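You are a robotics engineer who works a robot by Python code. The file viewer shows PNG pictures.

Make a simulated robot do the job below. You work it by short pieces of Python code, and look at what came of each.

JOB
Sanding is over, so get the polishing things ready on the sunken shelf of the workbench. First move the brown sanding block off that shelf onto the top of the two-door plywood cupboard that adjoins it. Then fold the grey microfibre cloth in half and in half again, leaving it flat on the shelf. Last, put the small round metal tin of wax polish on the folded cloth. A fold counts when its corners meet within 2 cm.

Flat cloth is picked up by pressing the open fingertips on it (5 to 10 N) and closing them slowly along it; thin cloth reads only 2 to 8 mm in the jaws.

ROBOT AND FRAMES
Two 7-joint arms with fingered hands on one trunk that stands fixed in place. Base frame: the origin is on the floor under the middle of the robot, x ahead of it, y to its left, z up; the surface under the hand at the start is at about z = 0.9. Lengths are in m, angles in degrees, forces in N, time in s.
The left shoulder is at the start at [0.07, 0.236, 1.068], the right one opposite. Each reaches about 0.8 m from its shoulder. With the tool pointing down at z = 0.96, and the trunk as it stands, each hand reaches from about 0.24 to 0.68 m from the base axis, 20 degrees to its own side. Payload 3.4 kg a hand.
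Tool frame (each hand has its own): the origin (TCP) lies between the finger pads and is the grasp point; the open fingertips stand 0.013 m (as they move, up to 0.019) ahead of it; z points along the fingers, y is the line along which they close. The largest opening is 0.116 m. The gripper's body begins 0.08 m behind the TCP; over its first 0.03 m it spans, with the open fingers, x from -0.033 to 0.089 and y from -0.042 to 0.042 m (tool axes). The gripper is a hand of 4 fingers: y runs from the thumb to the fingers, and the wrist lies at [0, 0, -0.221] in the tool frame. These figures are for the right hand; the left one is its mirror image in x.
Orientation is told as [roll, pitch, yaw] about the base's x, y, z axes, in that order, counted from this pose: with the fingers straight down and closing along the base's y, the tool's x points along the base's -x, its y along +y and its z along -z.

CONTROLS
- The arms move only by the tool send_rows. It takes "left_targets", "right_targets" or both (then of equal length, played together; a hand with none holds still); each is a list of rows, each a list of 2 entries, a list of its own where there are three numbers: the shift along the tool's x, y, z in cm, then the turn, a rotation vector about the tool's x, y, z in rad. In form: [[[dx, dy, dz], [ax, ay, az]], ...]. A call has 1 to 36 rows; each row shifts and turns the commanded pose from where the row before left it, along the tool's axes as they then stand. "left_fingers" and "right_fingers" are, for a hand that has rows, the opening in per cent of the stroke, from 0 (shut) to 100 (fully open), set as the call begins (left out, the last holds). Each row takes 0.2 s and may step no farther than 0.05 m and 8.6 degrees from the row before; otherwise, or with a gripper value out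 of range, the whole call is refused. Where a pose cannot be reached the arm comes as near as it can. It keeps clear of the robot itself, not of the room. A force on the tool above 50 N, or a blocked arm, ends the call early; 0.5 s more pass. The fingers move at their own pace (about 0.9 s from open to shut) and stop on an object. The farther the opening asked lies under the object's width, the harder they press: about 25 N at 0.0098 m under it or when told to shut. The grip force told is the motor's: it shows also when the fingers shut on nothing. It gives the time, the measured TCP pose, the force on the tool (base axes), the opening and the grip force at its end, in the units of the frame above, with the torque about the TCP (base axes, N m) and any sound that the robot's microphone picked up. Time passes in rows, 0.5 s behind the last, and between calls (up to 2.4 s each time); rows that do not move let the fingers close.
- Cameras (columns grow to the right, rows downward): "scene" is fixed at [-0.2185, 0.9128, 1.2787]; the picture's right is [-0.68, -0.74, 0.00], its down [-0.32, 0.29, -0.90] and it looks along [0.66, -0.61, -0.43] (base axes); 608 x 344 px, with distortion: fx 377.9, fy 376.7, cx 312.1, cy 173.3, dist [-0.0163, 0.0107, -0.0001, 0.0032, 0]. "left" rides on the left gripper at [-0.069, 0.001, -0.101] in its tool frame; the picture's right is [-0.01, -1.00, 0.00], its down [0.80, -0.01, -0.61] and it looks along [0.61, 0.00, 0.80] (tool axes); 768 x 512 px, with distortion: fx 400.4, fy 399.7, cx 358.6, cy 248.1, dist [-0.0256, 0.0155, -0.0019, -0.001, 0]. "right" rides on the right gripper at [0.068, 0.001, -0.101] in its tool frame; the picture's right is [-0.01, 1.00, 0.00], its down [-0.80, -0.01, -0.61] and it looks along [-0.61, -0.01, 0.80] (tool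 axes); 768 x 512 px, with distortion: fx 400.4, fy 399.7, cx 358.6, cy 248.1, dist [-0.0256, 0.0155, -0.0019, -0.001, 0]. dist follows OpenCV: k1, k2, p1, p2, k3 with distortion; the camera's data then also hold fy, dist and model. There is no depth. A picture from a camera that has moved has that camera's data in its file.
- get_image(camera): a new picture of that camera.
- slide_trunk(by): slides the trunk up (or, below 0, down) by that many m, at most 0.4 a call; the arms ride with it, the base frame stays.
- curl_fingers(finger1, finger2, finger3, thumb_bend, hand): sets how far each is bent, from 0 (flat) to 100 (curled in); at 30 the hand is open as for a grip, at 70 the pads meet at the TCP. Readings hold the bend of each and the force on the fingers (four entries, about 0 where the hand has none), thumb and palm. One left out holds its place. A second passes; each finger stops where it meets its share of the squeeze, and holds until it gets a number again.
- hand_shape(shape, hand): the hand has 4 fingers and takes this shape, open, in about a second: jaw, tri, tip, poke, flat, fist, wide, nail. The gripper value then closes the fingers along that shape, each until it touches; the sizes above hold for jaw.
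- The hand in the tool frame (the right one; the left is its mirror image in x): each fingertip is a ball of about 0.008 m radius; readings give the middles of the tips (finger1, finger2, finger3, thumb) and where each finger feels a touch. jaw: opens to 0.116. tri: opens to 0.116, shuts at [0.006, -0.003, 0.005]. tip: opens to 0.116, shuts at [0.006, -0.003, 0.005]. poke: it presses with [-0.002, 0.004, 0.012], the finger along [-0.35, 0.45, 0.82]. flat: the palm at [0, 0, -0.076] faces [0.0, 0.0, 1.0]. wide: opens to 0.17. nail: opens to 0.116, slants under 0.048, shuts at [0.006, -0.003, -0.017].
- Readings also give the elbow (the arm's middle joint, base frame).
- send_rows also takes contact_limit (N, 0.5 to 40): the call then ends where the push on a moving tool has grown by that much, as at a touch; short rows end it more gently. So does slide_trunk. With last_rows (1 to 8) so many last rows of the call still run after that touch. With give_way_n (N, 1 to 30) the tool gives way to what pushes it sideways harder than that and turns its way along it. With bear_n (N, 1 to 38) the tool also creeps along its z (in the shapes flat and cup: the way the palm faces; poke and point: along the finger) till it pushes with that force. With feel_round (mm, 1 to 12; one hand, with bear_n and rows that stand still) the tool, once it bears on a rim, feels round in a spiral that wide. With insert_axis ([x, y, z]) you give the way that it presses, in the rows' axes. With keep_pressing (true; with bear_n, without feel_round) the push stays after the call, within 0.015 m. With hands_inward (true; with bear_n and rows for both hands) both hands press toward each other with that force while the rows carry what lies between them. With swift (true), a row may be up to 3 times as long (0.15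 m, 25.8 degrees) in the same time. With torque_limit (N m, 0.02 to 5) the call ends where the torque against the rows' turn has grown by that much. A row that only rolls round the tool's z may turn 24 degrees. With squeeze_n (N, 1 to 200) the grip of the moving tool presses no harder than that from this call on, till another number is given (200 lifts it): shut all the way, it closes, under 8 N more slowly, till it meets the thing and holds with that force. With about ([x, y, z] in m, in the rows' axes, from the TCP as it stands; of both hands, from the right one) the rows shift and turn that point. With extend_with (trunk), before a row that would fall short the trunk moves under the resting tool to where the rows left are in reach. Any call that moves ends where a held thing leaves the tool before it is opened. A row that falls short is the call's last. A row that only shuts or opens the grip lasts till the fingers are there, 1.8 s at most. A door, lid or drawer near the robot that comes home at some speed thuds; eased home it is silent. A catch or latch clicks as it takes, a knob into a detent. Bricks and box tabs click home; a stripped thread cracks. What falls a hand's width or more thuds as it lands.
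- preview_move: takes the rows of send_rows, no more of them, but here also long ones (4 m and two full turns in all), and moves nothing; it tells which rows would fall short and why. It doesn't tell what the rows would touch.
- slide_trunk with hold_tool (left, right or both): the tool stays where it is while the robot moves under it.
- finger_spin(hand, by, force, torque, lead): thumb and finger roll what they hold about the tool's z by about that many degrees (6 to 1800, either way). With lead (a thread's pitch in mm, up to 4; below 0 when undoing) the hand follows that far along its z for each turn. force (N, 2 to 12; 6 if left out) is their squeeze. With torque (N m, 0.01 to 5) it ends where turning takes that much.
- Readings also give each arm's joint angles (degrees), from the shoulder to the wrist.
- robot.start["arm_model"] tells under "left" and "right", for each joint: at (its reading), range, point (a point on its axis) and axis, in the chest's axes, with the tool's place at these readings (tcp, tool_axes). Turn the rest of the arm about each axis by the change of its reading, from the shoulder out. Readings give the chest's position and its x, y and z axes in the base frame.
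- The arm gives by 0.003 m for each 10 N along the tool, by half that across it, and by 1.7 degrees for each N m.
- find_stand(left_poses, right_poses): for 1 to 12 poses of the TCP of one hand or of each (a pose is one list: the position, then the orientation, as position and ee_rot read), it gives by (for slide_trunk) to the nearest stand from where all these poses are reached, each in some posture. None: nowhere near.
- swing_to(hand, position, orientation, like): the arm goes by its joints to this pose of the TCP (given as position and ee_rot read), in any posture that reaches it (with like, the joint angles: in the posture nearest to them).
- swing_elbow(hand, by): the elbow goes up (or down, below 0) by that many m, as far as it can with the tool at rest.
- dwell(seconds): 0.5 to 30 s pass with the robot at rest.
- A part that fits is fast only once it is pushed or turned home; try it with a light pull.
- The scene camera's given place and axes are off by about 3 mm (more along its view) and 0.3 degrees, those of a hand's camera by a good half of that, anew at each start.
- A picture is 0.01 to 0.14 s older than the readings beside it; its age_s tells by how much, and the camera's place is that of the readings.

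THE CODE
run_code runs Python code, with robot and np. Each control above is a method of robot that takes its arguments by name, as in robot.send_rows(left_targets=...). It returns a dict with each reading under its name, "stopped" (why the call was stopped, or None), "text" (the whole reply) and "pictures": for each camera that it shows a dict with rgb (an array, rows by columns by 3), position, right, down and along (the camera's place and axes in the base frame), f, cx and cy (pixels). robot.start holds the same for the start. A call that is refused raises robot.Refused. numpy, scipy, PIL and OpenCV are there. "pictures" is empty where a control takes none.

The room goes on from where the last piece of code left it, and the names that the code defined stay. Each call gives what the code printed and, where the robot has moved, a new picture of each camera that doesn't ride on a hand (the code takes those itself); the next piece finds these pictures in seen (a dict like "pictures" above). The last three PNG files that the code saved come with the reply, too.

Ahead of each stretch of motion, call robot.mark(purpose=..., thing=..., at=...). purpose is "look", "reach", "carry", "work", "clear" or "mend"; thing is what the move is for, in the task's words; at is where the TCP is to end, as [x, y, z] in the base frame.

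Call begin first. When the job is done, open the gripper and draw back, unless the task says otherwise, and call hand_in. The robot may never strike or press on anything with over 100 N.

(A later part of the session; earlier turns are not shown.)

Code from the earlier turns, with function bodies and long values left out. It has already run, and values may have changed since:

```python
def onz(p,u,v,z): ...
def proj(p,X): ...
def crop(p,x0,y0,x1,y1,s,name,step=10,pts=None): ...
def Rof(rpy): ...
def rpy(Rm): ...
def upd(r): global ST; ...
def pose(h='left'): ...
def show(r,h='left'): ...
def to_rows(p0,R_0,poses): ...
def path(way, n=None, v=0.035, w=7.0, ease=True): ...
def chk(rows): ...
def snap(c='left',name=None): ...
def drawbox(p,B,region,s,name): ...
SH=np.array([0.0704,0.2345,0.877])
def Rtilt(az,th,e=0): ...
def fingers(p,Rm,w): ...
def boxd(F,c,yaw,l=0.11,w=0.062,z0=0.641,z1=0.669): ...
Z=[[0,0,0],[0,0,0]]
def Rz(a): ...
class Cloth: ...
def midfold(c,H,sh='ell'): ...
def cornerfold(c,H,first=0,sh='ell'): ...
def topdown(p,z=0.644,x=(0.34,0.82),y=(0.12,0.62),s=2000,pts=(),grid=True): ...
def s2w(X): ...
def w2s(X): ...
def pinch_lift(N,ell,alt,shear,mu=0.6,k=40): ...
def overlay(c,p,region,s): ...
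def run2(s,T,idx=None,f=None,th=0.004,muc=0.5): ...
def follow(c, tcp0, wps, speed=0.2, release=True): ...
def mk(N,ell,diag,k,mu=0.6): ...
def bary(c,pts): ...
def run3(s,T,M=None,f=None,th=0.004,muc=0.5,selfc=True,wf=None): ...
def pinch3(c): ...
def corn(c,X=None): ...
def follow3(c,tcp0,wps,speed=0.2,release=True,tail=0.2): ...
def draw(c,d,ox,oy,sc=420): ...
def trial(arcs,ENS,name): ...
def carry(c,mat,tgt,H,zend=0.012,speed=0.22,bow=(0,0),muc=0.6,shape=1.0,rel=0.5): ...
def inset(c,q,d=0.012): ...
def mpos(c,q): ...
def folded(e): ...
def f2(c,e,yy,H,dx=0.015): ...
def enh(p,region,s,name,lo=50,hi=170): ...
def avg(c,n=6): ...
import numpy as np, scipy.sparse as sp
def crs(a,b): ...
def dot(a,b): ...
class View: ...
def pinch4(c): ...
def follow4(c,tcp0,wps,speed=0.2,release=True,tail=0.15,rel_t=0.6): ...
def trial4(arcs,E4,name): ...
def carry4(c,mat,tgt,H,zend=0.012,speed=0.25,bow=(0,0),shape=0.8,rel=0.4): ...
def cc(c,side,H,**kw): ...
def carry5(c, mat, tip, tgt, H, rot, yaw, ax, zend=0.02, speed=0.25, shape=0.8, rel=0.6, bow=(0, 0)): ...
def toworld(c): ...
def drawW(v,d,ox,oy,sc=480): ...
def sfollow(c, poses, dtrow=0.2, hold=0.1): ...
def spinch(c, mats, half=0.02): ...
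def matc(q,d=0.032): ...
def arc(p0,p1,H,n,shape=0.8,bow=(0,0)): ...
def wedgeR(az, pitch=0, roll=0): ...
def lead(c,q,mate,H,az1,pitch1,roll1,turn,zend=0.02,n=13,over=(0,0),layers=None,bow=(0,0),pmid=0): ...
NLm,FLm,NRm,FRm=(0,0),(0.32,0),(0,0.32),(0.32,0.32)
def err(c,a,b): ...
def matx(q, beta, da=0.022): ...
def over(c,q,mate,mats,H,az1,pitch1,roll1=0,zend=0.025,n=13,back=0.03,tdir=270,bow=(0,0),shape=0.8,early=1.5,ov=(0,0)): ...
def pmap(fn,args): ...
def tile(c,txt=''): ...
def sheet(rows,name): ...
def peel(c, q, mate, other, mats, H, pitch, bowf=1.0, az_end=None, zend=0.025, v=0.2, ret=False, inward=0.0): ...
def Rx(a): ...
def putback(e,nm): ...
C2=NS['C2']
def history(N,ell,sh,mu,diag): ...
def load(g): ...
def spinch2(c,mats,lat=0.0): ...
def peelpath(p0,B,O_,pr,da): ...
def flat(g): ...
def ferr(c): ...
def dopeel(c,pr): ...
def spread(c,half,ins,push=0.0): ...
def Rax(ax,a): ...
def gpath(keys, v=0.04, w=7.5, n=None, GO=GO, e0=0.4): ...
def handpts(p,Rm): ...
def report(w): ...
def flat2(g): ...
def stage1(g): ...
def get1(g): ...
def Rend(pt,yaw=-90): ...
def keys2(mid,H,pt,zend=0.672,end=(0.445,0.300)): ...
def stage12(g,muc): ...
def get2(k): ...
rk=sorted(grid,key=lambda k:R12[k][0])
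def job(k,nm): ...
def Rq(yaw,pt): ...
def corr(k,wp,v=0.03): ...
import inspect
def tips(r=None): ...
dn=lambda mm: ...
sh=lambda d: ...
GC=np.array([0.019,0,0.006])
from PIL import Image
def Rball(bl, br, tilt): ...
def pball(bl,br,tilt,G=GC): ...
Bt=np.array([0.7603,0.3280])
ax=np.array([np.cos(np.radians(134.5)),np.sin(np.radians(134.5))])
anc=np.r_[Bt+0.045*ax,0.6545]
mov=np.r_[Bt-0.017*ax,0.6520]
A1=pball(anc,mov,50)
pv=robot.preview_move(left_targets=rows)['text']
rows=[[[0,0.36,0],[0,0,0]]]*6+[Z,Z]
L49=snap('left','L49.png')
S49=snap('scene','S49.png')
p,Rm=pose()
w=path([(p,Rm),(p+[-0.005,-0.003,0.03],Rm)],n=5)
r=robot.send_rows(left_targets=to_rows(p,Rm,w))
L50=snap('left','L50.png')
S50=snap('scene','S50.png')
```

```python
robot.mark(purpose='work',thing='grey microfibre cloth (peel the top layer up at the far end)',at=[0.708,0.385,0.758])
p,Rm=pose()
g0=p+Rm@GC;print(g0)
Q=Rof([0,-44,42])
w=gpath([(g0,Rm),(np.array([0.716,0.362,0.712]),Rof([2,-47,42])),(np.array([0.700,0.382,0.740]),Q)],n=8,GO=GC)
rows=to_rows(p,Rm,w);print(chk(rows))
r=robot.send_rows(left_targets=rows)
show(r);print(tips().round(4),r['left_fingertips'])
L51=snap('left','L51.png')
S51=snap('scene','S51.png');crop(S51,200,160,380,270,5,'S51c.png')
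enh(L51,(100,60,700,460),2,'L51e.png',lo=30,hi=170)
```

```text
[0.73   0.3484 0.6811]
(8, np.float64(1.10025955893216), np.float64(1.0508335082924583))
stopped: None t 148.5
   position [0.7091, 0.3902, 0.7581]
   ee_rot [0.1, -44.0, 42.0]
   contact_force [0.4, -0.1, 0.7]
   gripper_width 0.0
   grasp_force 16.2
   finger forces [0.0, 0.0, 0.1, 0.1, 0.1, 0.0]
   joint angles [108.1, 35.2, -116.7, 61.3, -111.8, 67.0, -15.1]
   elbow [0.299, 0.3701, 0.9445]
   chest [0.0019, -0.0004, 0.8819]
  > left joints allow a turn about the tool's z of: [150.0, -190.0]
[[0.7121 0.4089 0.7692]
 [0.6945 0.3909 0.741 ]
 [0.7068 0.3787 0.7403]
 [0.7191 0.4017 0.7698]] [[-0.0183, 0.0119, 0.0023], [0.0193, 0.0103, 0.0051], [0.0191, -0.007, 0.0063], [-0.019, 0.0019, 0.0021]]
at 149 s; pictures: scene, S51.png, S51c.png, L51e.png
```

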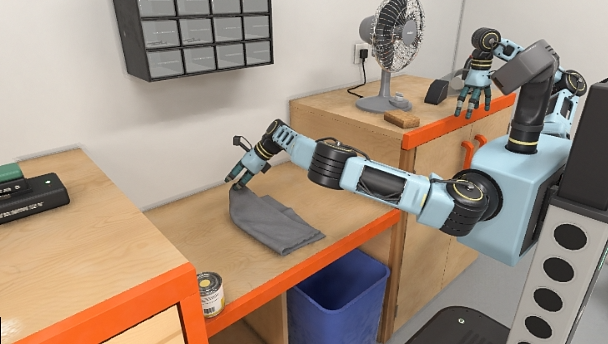

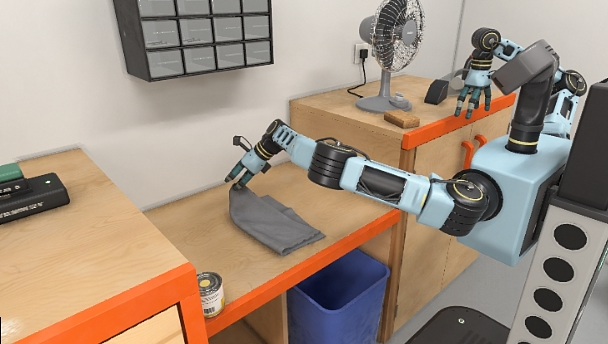

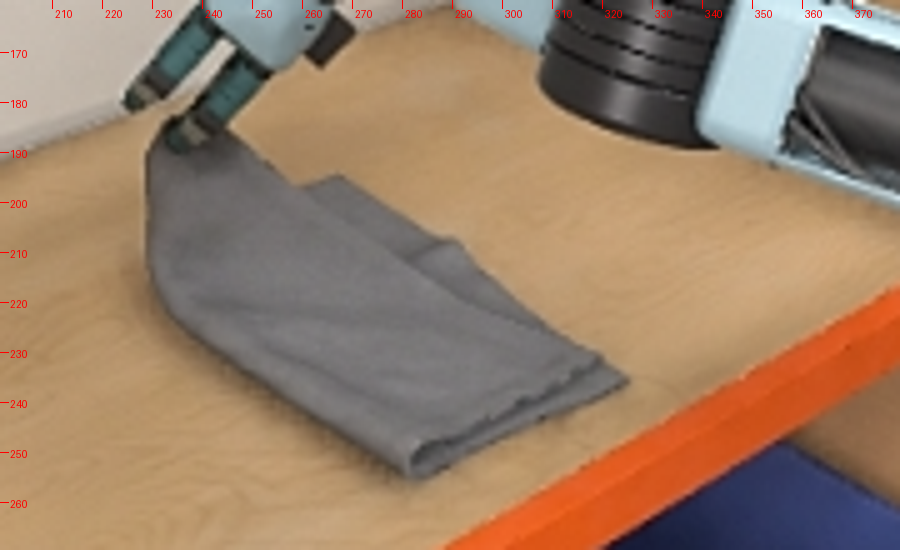

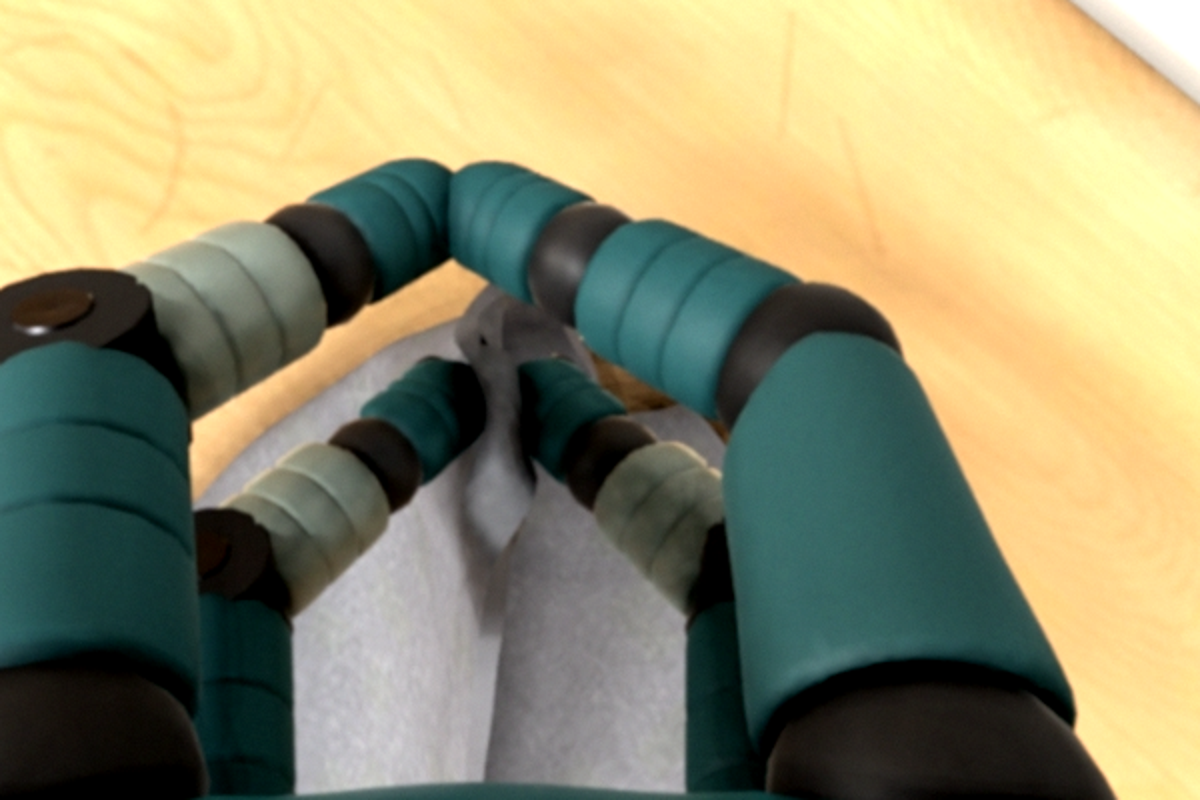

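```python
crop(L51,300,170,500,400,5,'c1.png')
topdown(L51,0.646,(0.62,0.80),(0.28,0.48),4400).save('td1.png')
topdown(S51,0.646,(0.36,0.80),(0.18,0.48),2200).save('td2.png')
```

```text
at 149 s; pictures: c1.png, td1.png, td2.png
```

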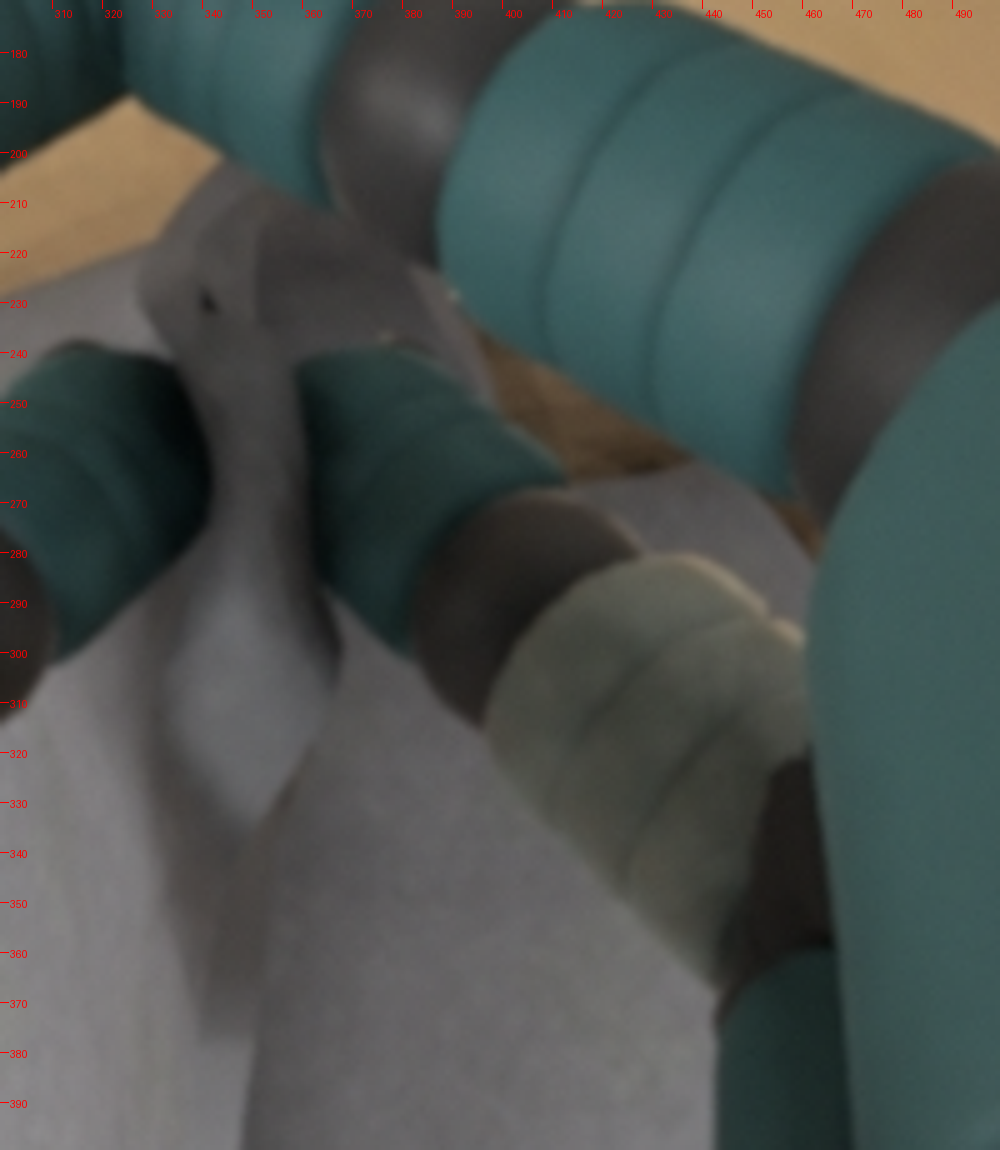

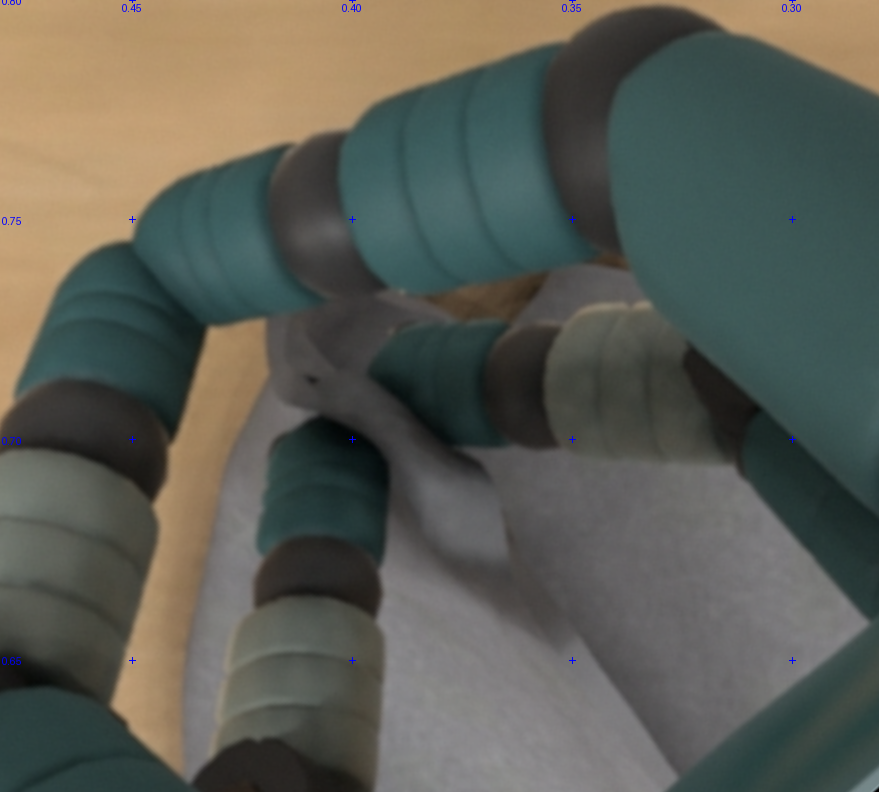

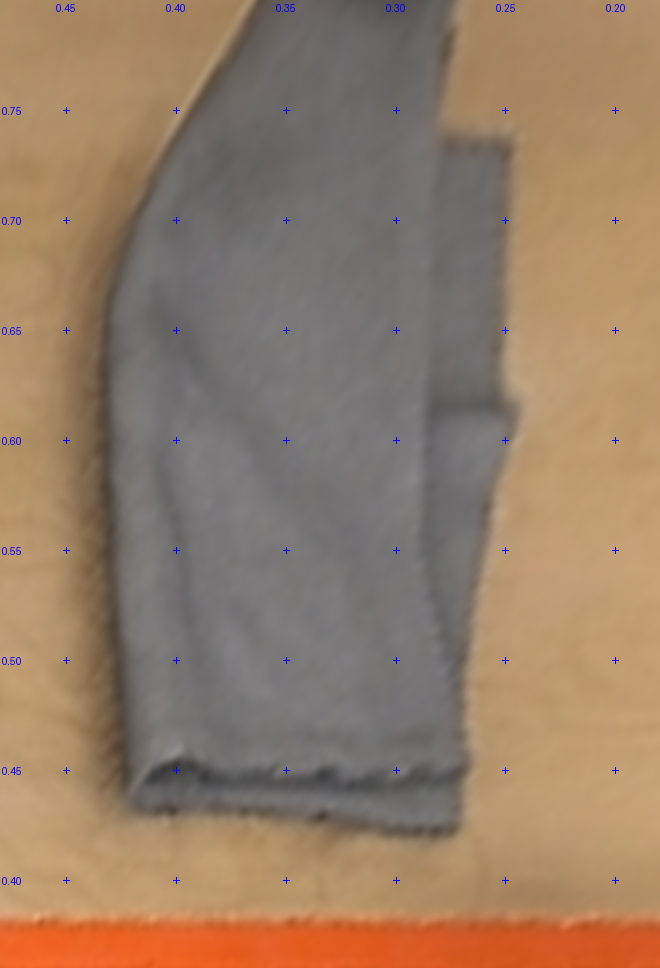

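```python
robot.mark(purpose='work',thing='grey microfibre cloth (first fold: top far corner onto its mate)',at=[0.722,0.282,0.690])
p,Rm=pose()
g0=p+Rm@GC;print(g0)
Q=Rof([0,-42,44])
w=gpath([(g0,Rm),(np.array([0.713,0.345,0.728]),Rm),(np.array([0.717,0.305,0.700]),Q),(np.array([0.715,0.277,0.672]),Q)],n=12,GO=GC)
rows=to_rows(p,Rm,w);print(chk(rows))
pv=robot.preview_move(left_targets=rows)['text'];print(pv[:100])
r=robot.send_rows(left_targets=rows)
show(r);print(tips().round(4),r['left_fingertips'])
L52=snap('left','L52.png')
S52=snap('scene','S52.png');crop(S52,200,160,380,270,5,'S52c.png')
enh(L52,(100,60,700,460),2,'L52e.png',lo=30,hi=170)
topdown(L52,0.646,(0.60,0.80),(0.20,0.44),3800,pts=[t for t in tips()]).save('td1.png')
```

```text
[0.702  0.3839 0.7406]
(12, np.float64(1.3171512903611897), np.float64(0.7399094058030845))
every row is in reach
left fingertips at the last pose, as now bent (base frame): [[0.724, 0.304, 0.
stopped: None t 151.5
   position [0.7218, 0.2839, 0.6904]
   ee_rot [0.3, -42.0, 43.8]
   contact_force [-0.3, -0.4, -0.1]
   gripper_width 0.0
   grasp_force 15.8
   finger forces [0.0, 0.0, 0.1, 0.0, 0.1, 0.1]
   joint angles [98.6, 18.4, -115.7, 50.5, -111.8, 69.2, -5.2]
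   elbow [0.3357, 0.2984, 0.9091]
   chest [0.0022, -0.0009, 0.8819]
  > left joints allow a turn about the tool's z of: [160.0, -180.0]
[[0.7245 0.3029 0.701 ]
 [0.7067 0.2838 0.6737]
 [0.7194 0.272  0.6729]
 [0.7317 0.296  0.7016]] [[-0.0183, 0.0119, 0.0023], [0.0193, 0.0103, 0.0051], [0.0191, -0.007, 0.0063], [-0.019, 0.0019, 0.0021]]
at 151 s; pictures: scene, S52c.png, L52e.png, td1.png
```

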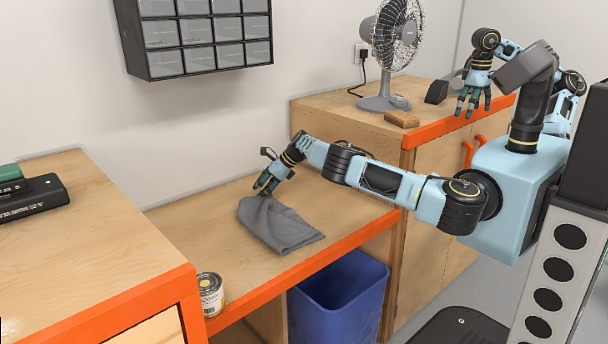

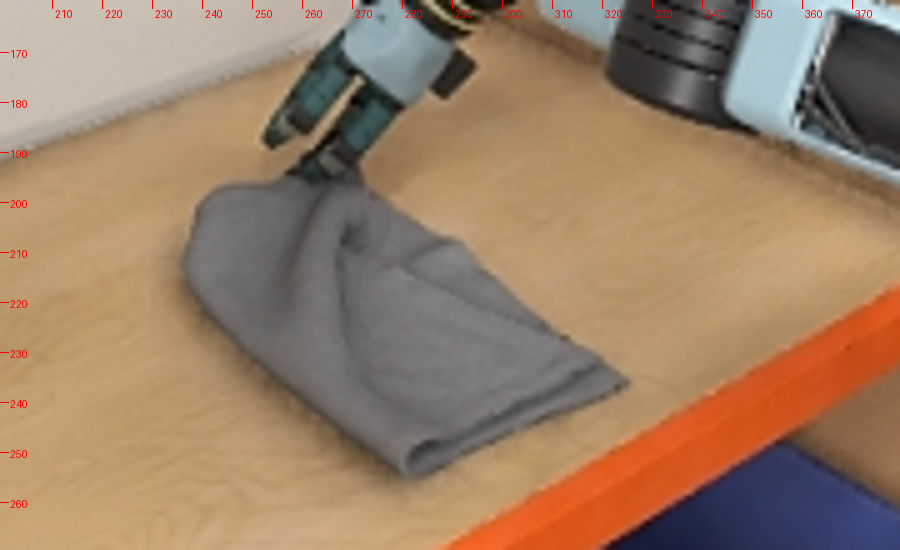

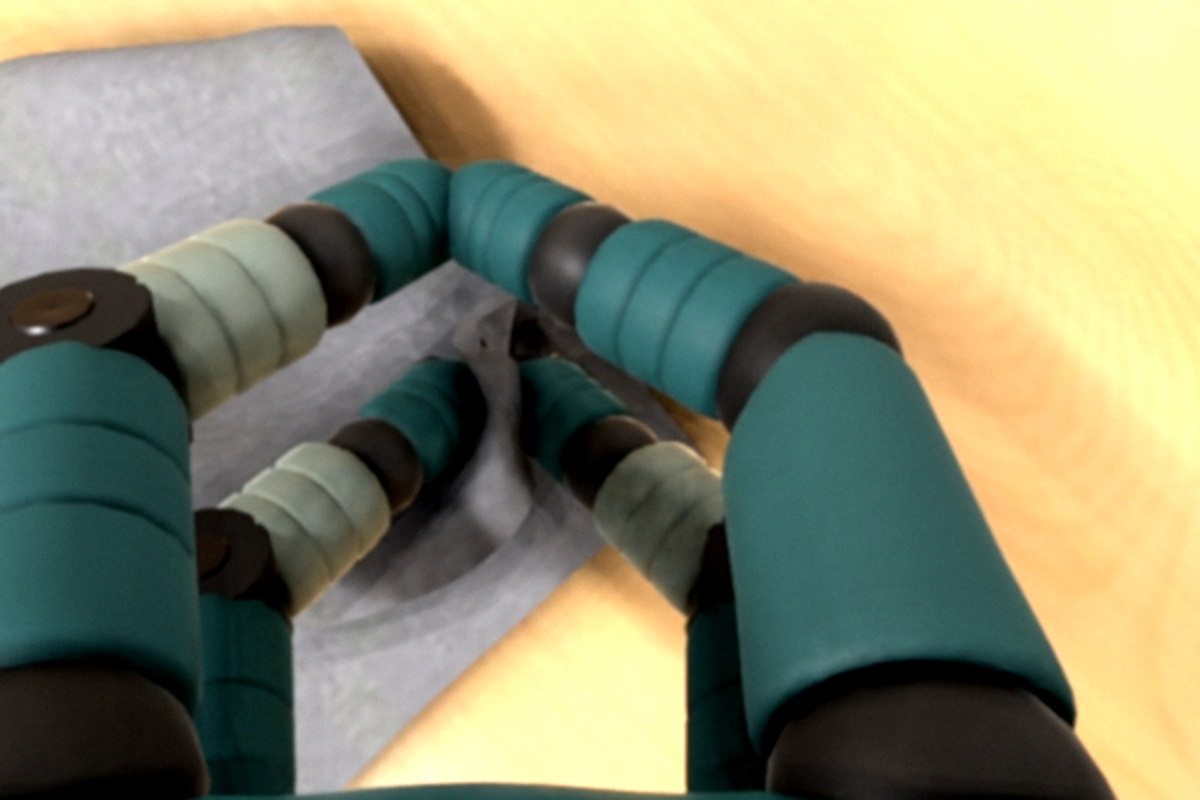

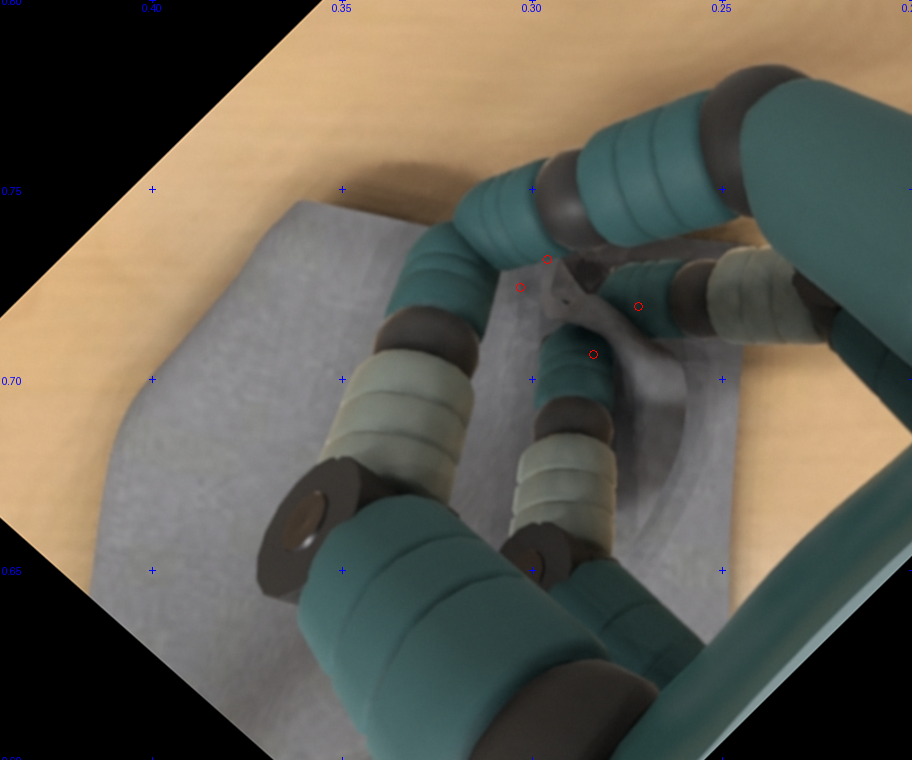

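```python
for (u,v) in [(270,73.5),(315,139),(245,74),(200,81),(150,85),(102,93)]:
    print((u,v),[(onz(L52,u,v,z).round(3).tolist(),proj(S52,onz(L52,u,v,z))[0].round(1).tolist()) for z in(0.645,0.665,0.685)])
crop(S52,228,182,300,240,14,'S52c.png',step=5)
Image.fromarray(L52['rgb']).save('L52.png')
topdown(S52,0.646,(0.36,0.80),(0.18,0.48),2200).save('td2.png')
```

```text
(270, 73.5) [([0.748, 0.361, 0.645], [237.6, 204.4]), ([0.743, 0.35, 0.665], [240.6, 198.6]), ([0.739, 0.339, 0.685], [243.7, 192.7])]
(315, 139) [([0.741, 0.327, 0.645], [247.4, 201.7]), ([0.737, 0.32, 0.665], [249.3, 196.3]), ([0.733, 0.313, 0.685], [251.1, 190.7])]
(245, 74) [([0.74, 0.369, 0.645], [236.9, 206.1]), ([0.736, 0.357, 0.665], [240.0, 200.0]), ([0.733, 0.345, 0.685], [243.2, 193.9])]
(200, 81) [([0.724, 0.38, 0.645], [236.5, 209.1]), ([0.723, 0.367, 0.665], [239.7, 202.6]), ([0.721, 0.354, 0.685], [242.9, 196.1])]
(150, 85) [([0.708, 0.394, 0.645], [235.5, 212.6]), ([0.708, 0.379, 0.665], [238.9, 205.5]), ([0.709, 0.365, 0.685], [242.2, 198.5])]
(102, 93) [([0.691, 0.406, 0.645], [235.1, 216.0]), ([0.693, 0.39, 0.665], [238.6, 208.5]), ([0.696, 0.374, 0.685], [242.0, 201.0])]
at 151 s; pictures: S52c.png, L52.png, td2.png
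```

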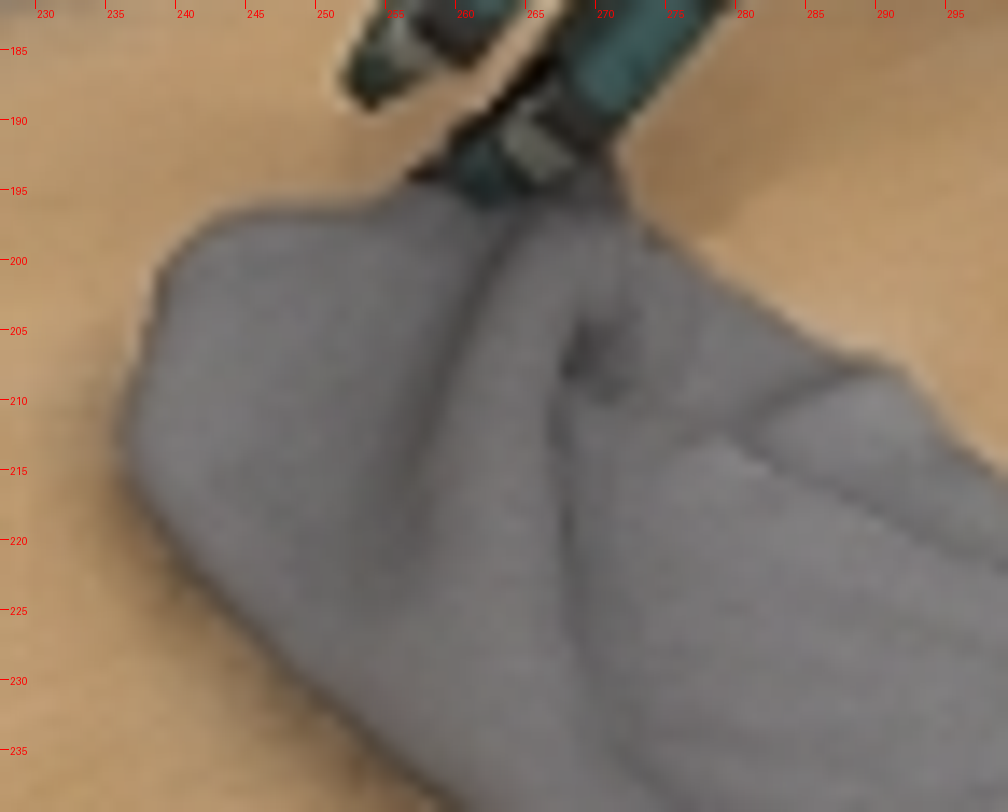

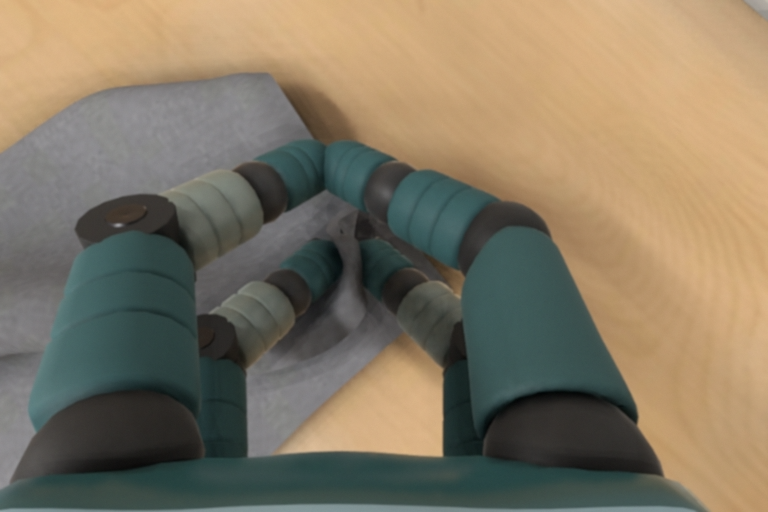

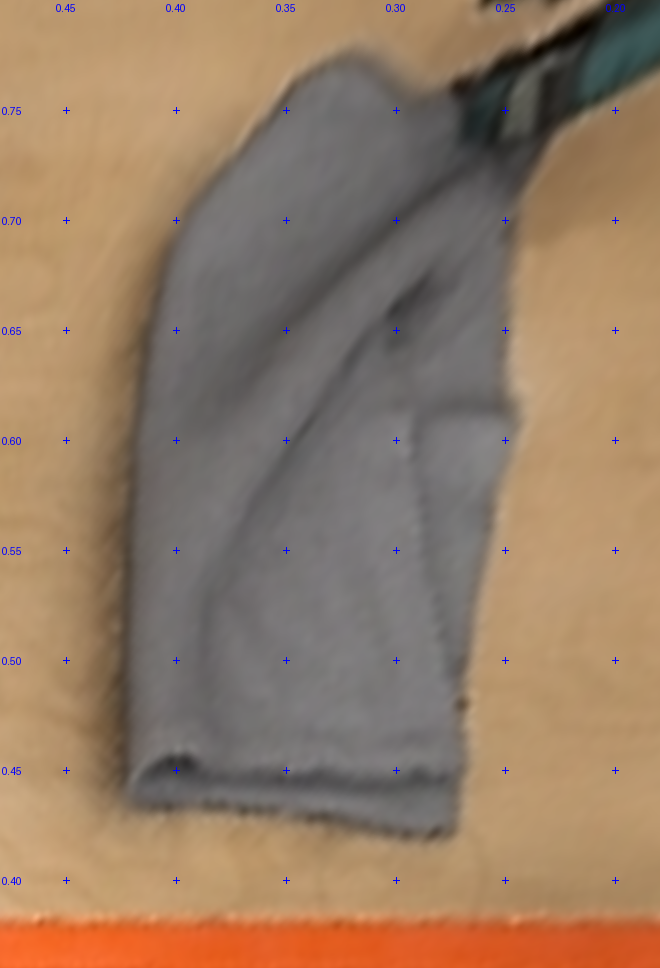

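```python
robot.mark(purpose='work',thing='grey microfibre cloth (pull the top layer straight)',at=[0.746,0.278,0.708])
p,Rm=pose()
g0=p+Rm@GC;print(g0)
Q=Rof([0,-45,42])
w=gpath([(g0,Rm),(np.array([0.728,0.276,0.688]),Q),(np.array([0.739,0.270,0.690]),Q)],n=6,GO=GC)
print(np.linalg.norm(w[-1][0]-0.2214*Q[:,2]-SH))
rows=to_rows(p,Rm,w);print(chk(rows))
r=robot.send_rows(left_targets=rows)
show(r);print(tips().round(4),r['left_fingertips'])
L53=snap('left','L53.png')
S53=snap('scene','S53.png');crop(S53,200,160,380,270,5,'S53c.png')
topdown(S53,0.646,(0.36,0.80),(0.18,0.48),2200).save('td2.png')
Image.fromarray(L53['rgb']).save('L53.png')
```

```text
[0.7145 0.2769 0.6732]
0.5627842264059598
(6, np.float64(0.6249562299358191), np.float64(1.1590321020038947))
stopped: None t 154.0
   position [0.7455, 0.277, 0.7081]
   ee_rot [0.0, -44.7, 41.9]
   contact_force [-0.3, -0.8, 0.4]
   gripper_width 0.0
   grasp_force 16.2
   finger forces [0.1, 0.0, 0.1, 0.0, 0.0, 0.1]
   joint angles [97.6, 13.3, -115.0, 41.2, -112.0, 66.6, -10.5]
   elbow [0.343, 0.2747, 0.904]
   chest [0.0021, -0.0009, 0.8819]
  > left joints allow a turn about the tool's z of: [160.0, -180.0]
[[0.7484 0.2956 0.7193]
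 [0.7311 0.2779 0.6909]
 [0.7434 0.2657 0.6902]
 [0.7554 0.2884 0.72  ]] [[-0.0183, 0.0119, 0.0023], [0.0193, 0.0103, 0.0051], [0.0191, -0.007, 0.0063], [-0.019, 0.0019, 0.0021]]
at 154 s; pictures: scene, S53c.png, td2.png, L53.png
```

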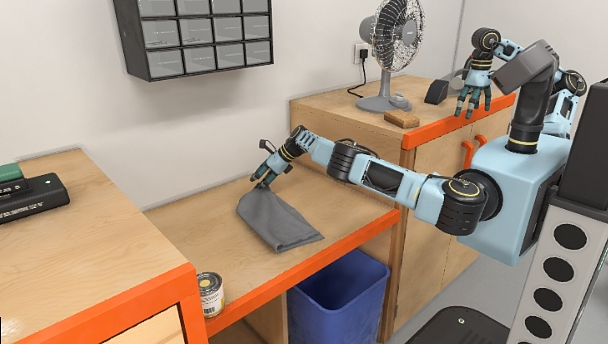

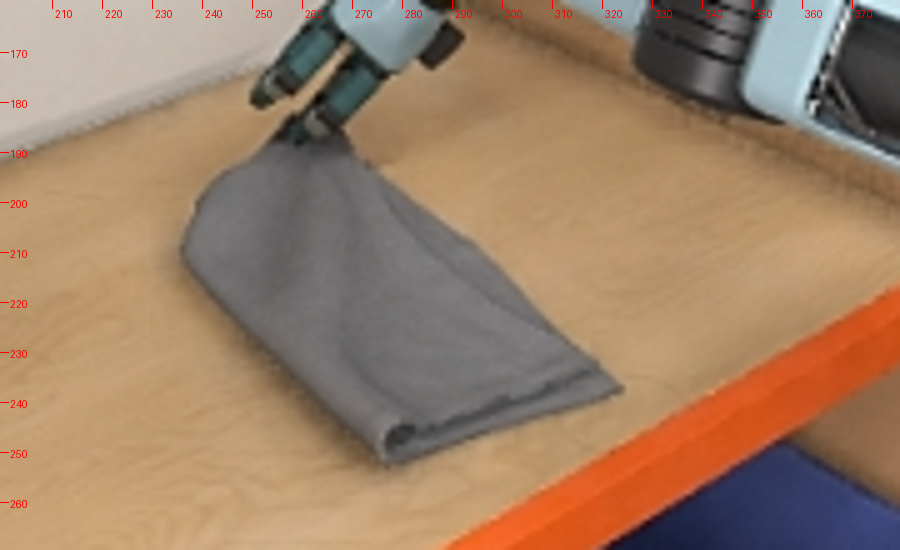

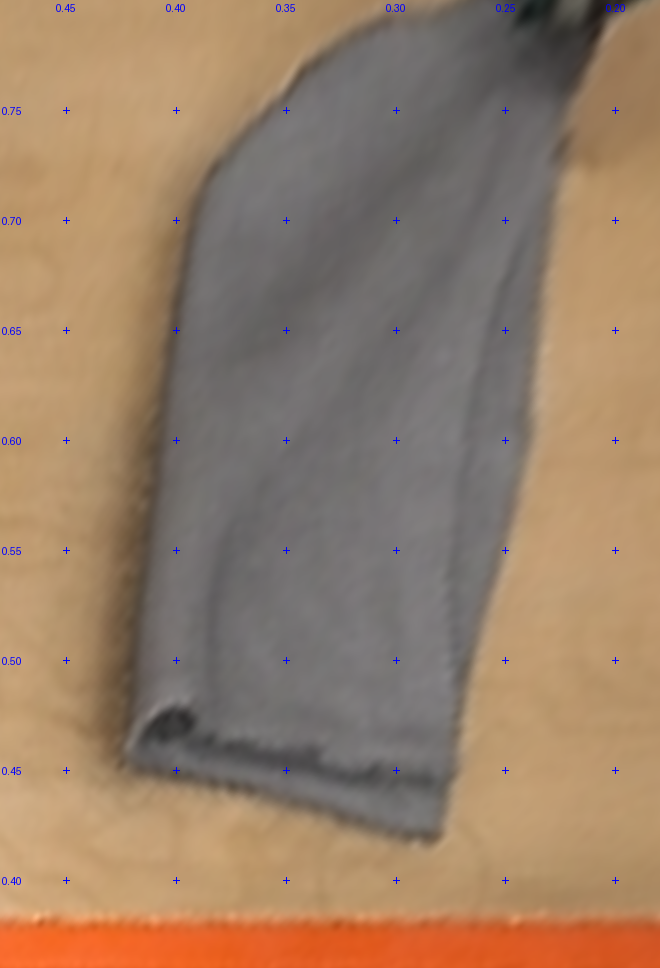

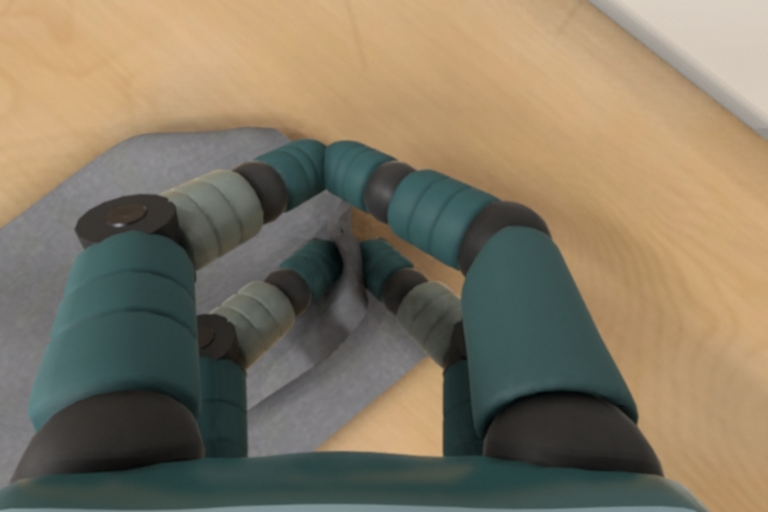

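```python
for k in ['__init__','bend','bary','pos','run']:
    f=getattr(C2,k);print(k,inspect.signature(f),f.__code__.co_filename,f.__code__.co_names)
import linecache
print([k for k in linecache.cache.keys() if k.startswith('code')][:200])
print(rk[:6])
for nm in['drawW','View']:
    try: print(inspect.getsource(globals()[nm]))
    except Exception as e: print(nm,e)
import shutil,os;print(shutil.which('gcc'),shutil.which('cc'),os.cpu_count())
for m in['numba','mujoco','torch','jax','cffi','ctypes']:
    try: __import__(m);print(m,'yes')
    except Exception as e: print(m,'no')
```

```text
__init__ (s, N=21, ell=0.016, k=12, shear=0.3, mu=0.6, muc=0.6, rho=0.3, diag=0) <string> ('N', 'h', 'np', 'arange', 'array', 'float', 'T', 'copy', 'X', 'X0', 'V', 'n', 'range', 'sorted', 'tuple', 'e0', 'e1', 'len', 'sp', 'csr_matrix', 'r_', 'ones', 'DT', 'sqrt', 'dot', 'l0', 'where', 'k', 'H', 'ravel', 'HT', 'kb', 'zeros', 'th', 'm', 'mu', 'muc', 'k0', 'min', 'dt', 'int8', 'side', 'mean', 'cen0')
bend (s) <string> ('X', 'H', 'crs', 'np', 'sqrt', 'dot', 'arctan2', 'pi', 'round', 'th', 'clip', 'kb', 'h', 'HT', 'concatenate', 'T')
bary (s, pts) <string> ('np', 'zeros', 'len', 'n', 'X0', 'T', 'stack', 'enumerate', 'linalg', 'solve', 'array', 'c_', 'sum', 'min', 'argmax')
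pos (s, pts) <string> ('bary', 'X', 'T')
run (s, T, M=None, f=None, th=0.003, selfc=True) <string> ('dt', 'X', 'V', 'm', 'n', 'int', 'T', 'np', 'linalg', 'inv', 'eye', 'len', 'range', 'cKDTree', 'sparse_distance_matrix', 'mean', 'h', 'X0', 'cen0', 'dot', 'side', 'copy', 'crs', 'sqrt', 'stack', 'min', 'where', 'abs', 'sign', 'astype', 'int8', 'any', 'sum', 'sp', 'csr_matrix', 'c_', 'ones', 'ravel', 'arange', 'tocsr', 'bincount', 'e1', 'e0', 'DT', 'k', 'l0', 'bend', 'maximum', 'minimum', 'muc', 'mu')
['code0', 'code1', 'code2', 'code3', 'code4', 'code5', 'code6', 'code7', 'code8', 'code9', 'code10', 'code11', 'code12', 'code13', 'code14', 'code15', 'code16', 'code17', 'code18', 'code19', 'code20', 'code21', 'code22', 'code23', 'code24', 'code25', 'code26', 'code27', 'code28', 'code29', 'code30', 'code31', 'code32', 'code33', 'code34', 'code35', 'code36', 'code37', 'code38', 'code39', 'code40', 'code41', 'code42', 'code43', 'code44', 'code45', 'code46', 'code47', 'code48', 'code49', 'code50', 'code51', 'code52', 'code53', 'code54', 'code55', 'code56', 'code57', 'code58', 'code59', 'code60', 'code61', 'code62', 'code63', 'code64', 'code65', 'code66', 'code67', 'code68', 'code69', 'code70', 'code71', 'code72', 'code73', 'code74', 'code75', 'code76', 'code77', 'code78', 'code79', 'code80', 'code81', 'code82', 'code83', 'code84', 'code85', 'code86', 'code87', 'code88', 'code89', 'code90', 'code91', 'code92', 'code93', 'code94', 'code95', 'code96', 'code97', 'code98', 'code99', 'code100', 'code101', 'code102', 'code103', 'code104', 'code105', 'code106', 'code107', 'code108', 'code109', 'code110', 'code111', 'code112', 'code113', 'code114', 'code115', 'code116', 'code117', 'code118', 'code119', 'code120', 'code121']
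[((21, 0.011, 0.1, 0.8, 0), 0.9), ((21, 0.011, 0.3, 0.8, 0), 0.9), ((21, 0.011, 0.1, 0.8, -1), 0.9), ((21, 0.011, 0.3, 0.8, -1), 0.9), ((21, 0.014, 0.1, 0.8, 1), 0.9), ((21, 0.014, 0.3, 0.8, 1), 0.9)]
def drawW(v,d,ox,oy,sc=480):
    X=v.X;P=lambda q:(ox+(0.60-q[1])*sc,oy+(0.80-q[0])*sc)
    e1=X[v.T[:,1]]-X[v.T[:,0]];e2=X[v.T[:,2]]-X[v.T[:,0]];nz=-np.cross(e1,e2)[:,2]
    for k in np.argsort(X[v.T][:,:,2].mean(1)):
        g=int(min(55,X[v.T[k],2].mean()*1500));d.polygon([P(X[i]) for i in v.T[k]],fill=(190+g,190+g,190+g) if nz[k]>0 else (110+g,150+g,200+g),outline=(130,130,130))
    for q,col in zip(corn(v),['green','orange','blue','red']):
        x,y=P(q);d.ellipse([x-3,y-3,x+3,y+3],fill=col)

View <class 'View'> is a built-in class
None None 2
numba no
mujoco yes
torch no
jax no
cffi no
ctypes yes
at 154 s; pictures: none, as the robot has not moved
```

```python
import time
print(onz(L53,430,357,0.643).round(4),onz(L53,320,450,0.643).round(4))
for k in rk:
    c=get2(k);P=c.pos([NLm,FLm,NRm,FRm]);print(k,P[:,:2].round(3).tolist()) if rk.index(k)%3==0 else None
c=get2(rk[5]);t0=time.time();c.run(0.3);print(time.time()-t0,c.dt,P[:,2])
```

```text
[0.7335 0.221  0.643 ] [0.6711 0.2305 0.643 ]
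((21, 0.011, 0.1, 0.8, 0), 0.9) [[0.465, 0.344], [0.708, 0.368], [0.405, 0.27], [0.725, 0.282]]
((21, 0.011, 0.3, 0.8, -1), 0.9) [[0.462, 0.337], [0.719, 0.336], [0.405, 0.269], [0.725, 0.282]]
((21, 0.011, 0.3, 0.8, 1), 0.9) [[0.467, 0.344], [0.703, 0.364], [0.404, 0.271], [0.725, 0.282]]
((21, 0.017, 0.1, 0.8, -1), 0.9) [[0.464, 0.339], [0.719, 0.317], [0.405, 0.27], [0.725, 0.282]]
((21, 0.017, 0.1, 0.8, 0), 0.9) [[0.466, 0.342], [0.718, 0.316], [0.405, 0.269], [0.725, 0.282]]
((21, 0.011, 0.1, 0.5, 1), 0.5) [[0.468, 0.344], [0.709, 0.316], [0.404, 0.273], [0.725, 0.283]]
((21, 0.014, 0.3, 0.8, -1), 0.9) [[0.466, 0.341], [0.721, 0.306], [0.405, 0.269], [0.725, 0.282]]
((21, 0.017, 0.1, 0.5, -1), 0.5) [[0.463, 0.338], [0.718, 0.3], [0.405, 0.271], [0.725, 0.282]]
((21, 0.017, 0.1, 0.5, 0), 0.5) [[0.464, 0.341], [0.715, 0.292], [0.405, 0.271], [0.725, 0.282]]
((21, 0.011, 0.3, 0.5, -1), 0.5) [[0.462, 0.338], [0.717, 0.281], [0.405, 0.268], [0.725, 0.282]]
((21, 0.017, 0.1, 0.5, 1), 0.5) [[0.468, 0.345], [0.71, 0.281], [0.405, 0.272], [0.725, 0.282]]
((21, 0.017, 0.3, 0.5, 0), 0.5) [[0.465, 0.341], [0.715, 0.275], [0.405, 0.27], [0.725, 0.282]]
0.8442080020904541 0.0009387113965840784 [0.0473 0.     0.     0.    ]
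at 154 s; pictures: none, as the robot has not moved
```

```python
def folded(g,off=0.02,lag=0.0,r=0.005):
    c=C2(g[0],g[1],30,g[2],mu=g[3],muc=g[5],diag=g[4])
    u=c.X0[0];w=0.32-c.X0[1]
    wf=0.16-np.pi*r/2+lag/2*(u/0.32)**2
    th=np.clip((w-wf)/r,0,np.pi);rest=np.maximum(w-wf-np.pi*r,0)
    v=np.minimum(w,wf)+r*np.sin(th)-rest;z=r*(1-np.cos(th))
    z=np.where(rest>0,np.maximum(0.004,2*r-rest*0.2),z)
    c.X=np.array([0.405+u+off*np.clip((w-0.10)/0.22,0,1),0.27+v,z])
    # unwrap bending angles by a short relaxation
    c.bend();c.run(0.5);return c
O=np.array([0.405,0.27,0])
def simpath(g,keys,ret=False):
    c=folded(g);cen,ax=spinch2(c,[matx(FLm,0,0.024)],0.005)
    Q=np.eye(3);ks=[(cen,Q),(O+[0.315,0.04,0.045],Q)]+[(O+k,Q) for k in keys]
    w=gpath(ks,v=0.022,GO=np.zeros(3));T=[]
    w=[(cen,Q)]+w;m=len(w)
    ih=int(np.argmax([a[2] for a,_ in w]));i2=(ih+m)//2
    for a,b in[(0,ih),(ih,i2),(i2,m-1)]:
        sfollow(c,w[a:b+1],hold=0.02);T.append(tile(c))
    c.run(0.5);P=c.pos([NLm,NRm,FLm,FRm,(0.32,0.16),(0.0,0.16)])
    T.append(tile(c,'A %.0f B %.0f w %.0f z %.0f'%(err(c,NLm,NRm)*1e3,err(c,FLm,FRm)*1e3,np.linalg.norm(P[4]-P[3])*1e3,c.X[2].max()*1e3)))
    return (T,c) if ret else T
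gs=[(21,0.014,0.3,0.5,1,0.9),(21,0.017,0.15,0.6,-1,0.8)]
END=[0.305,0.022,0.022]
PS=[[[0.275,0.09,0.125],[0.225,0.11,0.185],[0.245,0.18,0.135],[0.275,0.165,0.11],[0.30,0.09,0.08],END],
    [[0.275,0.09,0.125],[0.225,0.11,0.185],[0.275,0.135,0.125],[0.30,0.08,0.08],END],
    [[0.275,0.10,0.115],[0.225,0.16,0.16],[0.215,0.215,0.10],[0.26,0.17,0.10],[0.295,0.10,0.08],END]]
t0=time.time()
res=pmap(simpath,[(g,np.array(k)) for k in PS for g in gs]);print(time.time()-t0,[r_ for r_ in res if isinstance(r_,str)])
sheet([res[2*i]+res[2*i+1] for i in range(3)],'sim.png')
```

```text
54.66476511955261 []
at 154 s; pictures: sim.png
```

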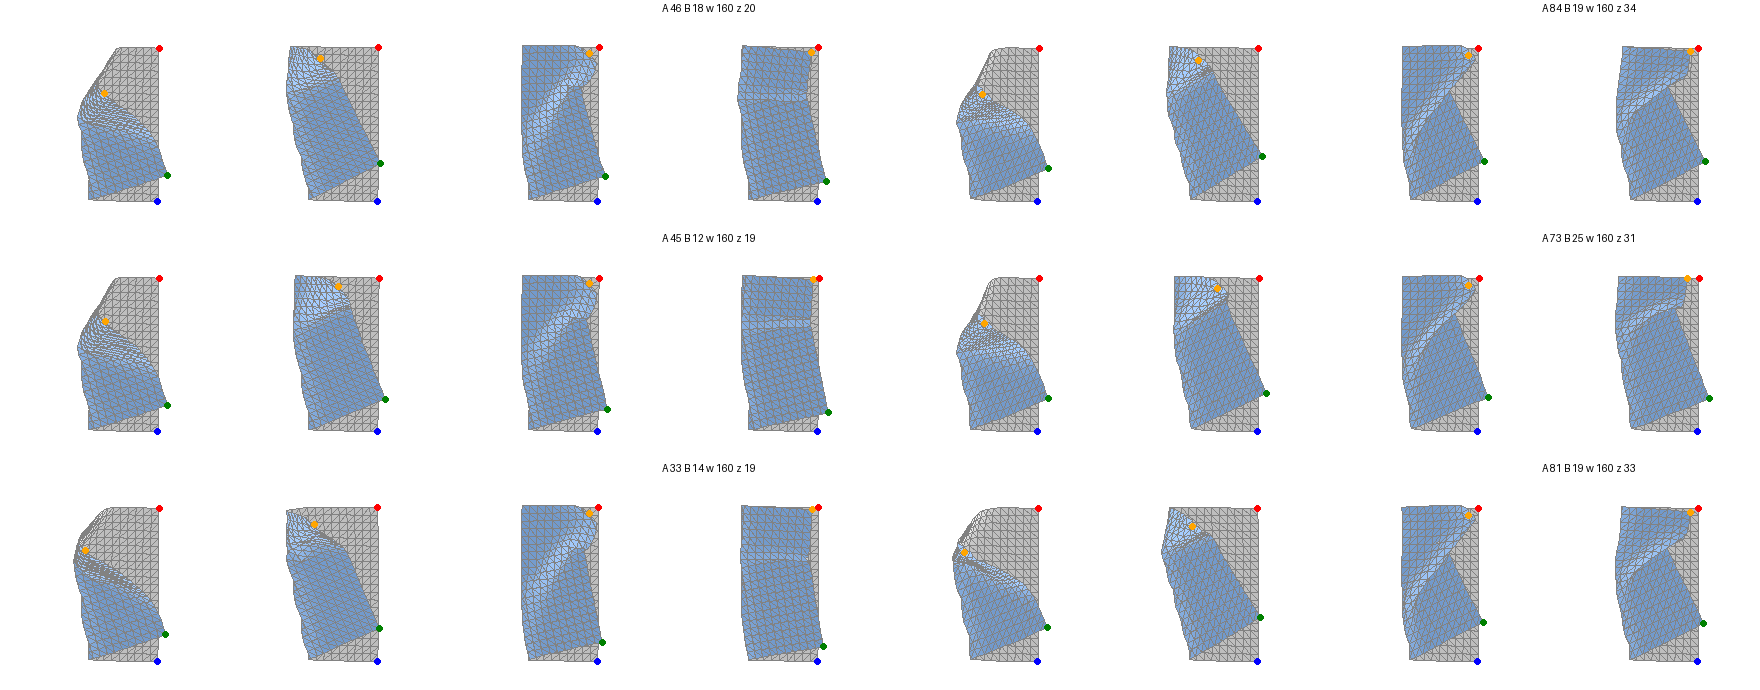

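```python
gs=[(21,0.014,0.3,0.5,1,1.2),(21,0.017,0.15,0.6,-1,0.8)]
END=[0.300,0.022,0.022]
PS=[[[0.265,0.07,0.10],[0.19,0.11,0.155],[0.225,0.16,0.115],[0.27,0.12,0.085],[0.292,0.06,0.06],END],
    [[0.265,0.07,0.10],[0.17,0.13,0.135],[0.22,0.17,0.09],[0.27,0.12,0.07],[0.292,0.06,0.05],END],
    [[0.265,0.08,0.09],[0.19,0.17,0.135],[0.19,0.22,0.08],[0.245,0.17,0.07],[0.285,0.085,0.06],END],
    [[0.265,0.07,0.10],[0.20,0.06,0.16],[0.25,0.07,0.125],[0.285,0.06,0.075],END]]
t0=time.time()
res=pmap(simpath,[(g,np.array(k)) for k in PS for g in gs]);print(time.time()-t0,[r_ for r_ in res if isinstance(r_,str)])
sheet([res[2*i]+res[2*i+1] for i in range(4)],'sim.png')
```

```text
70.19116067886353 []
at 154 s; pictures: sim.png
```

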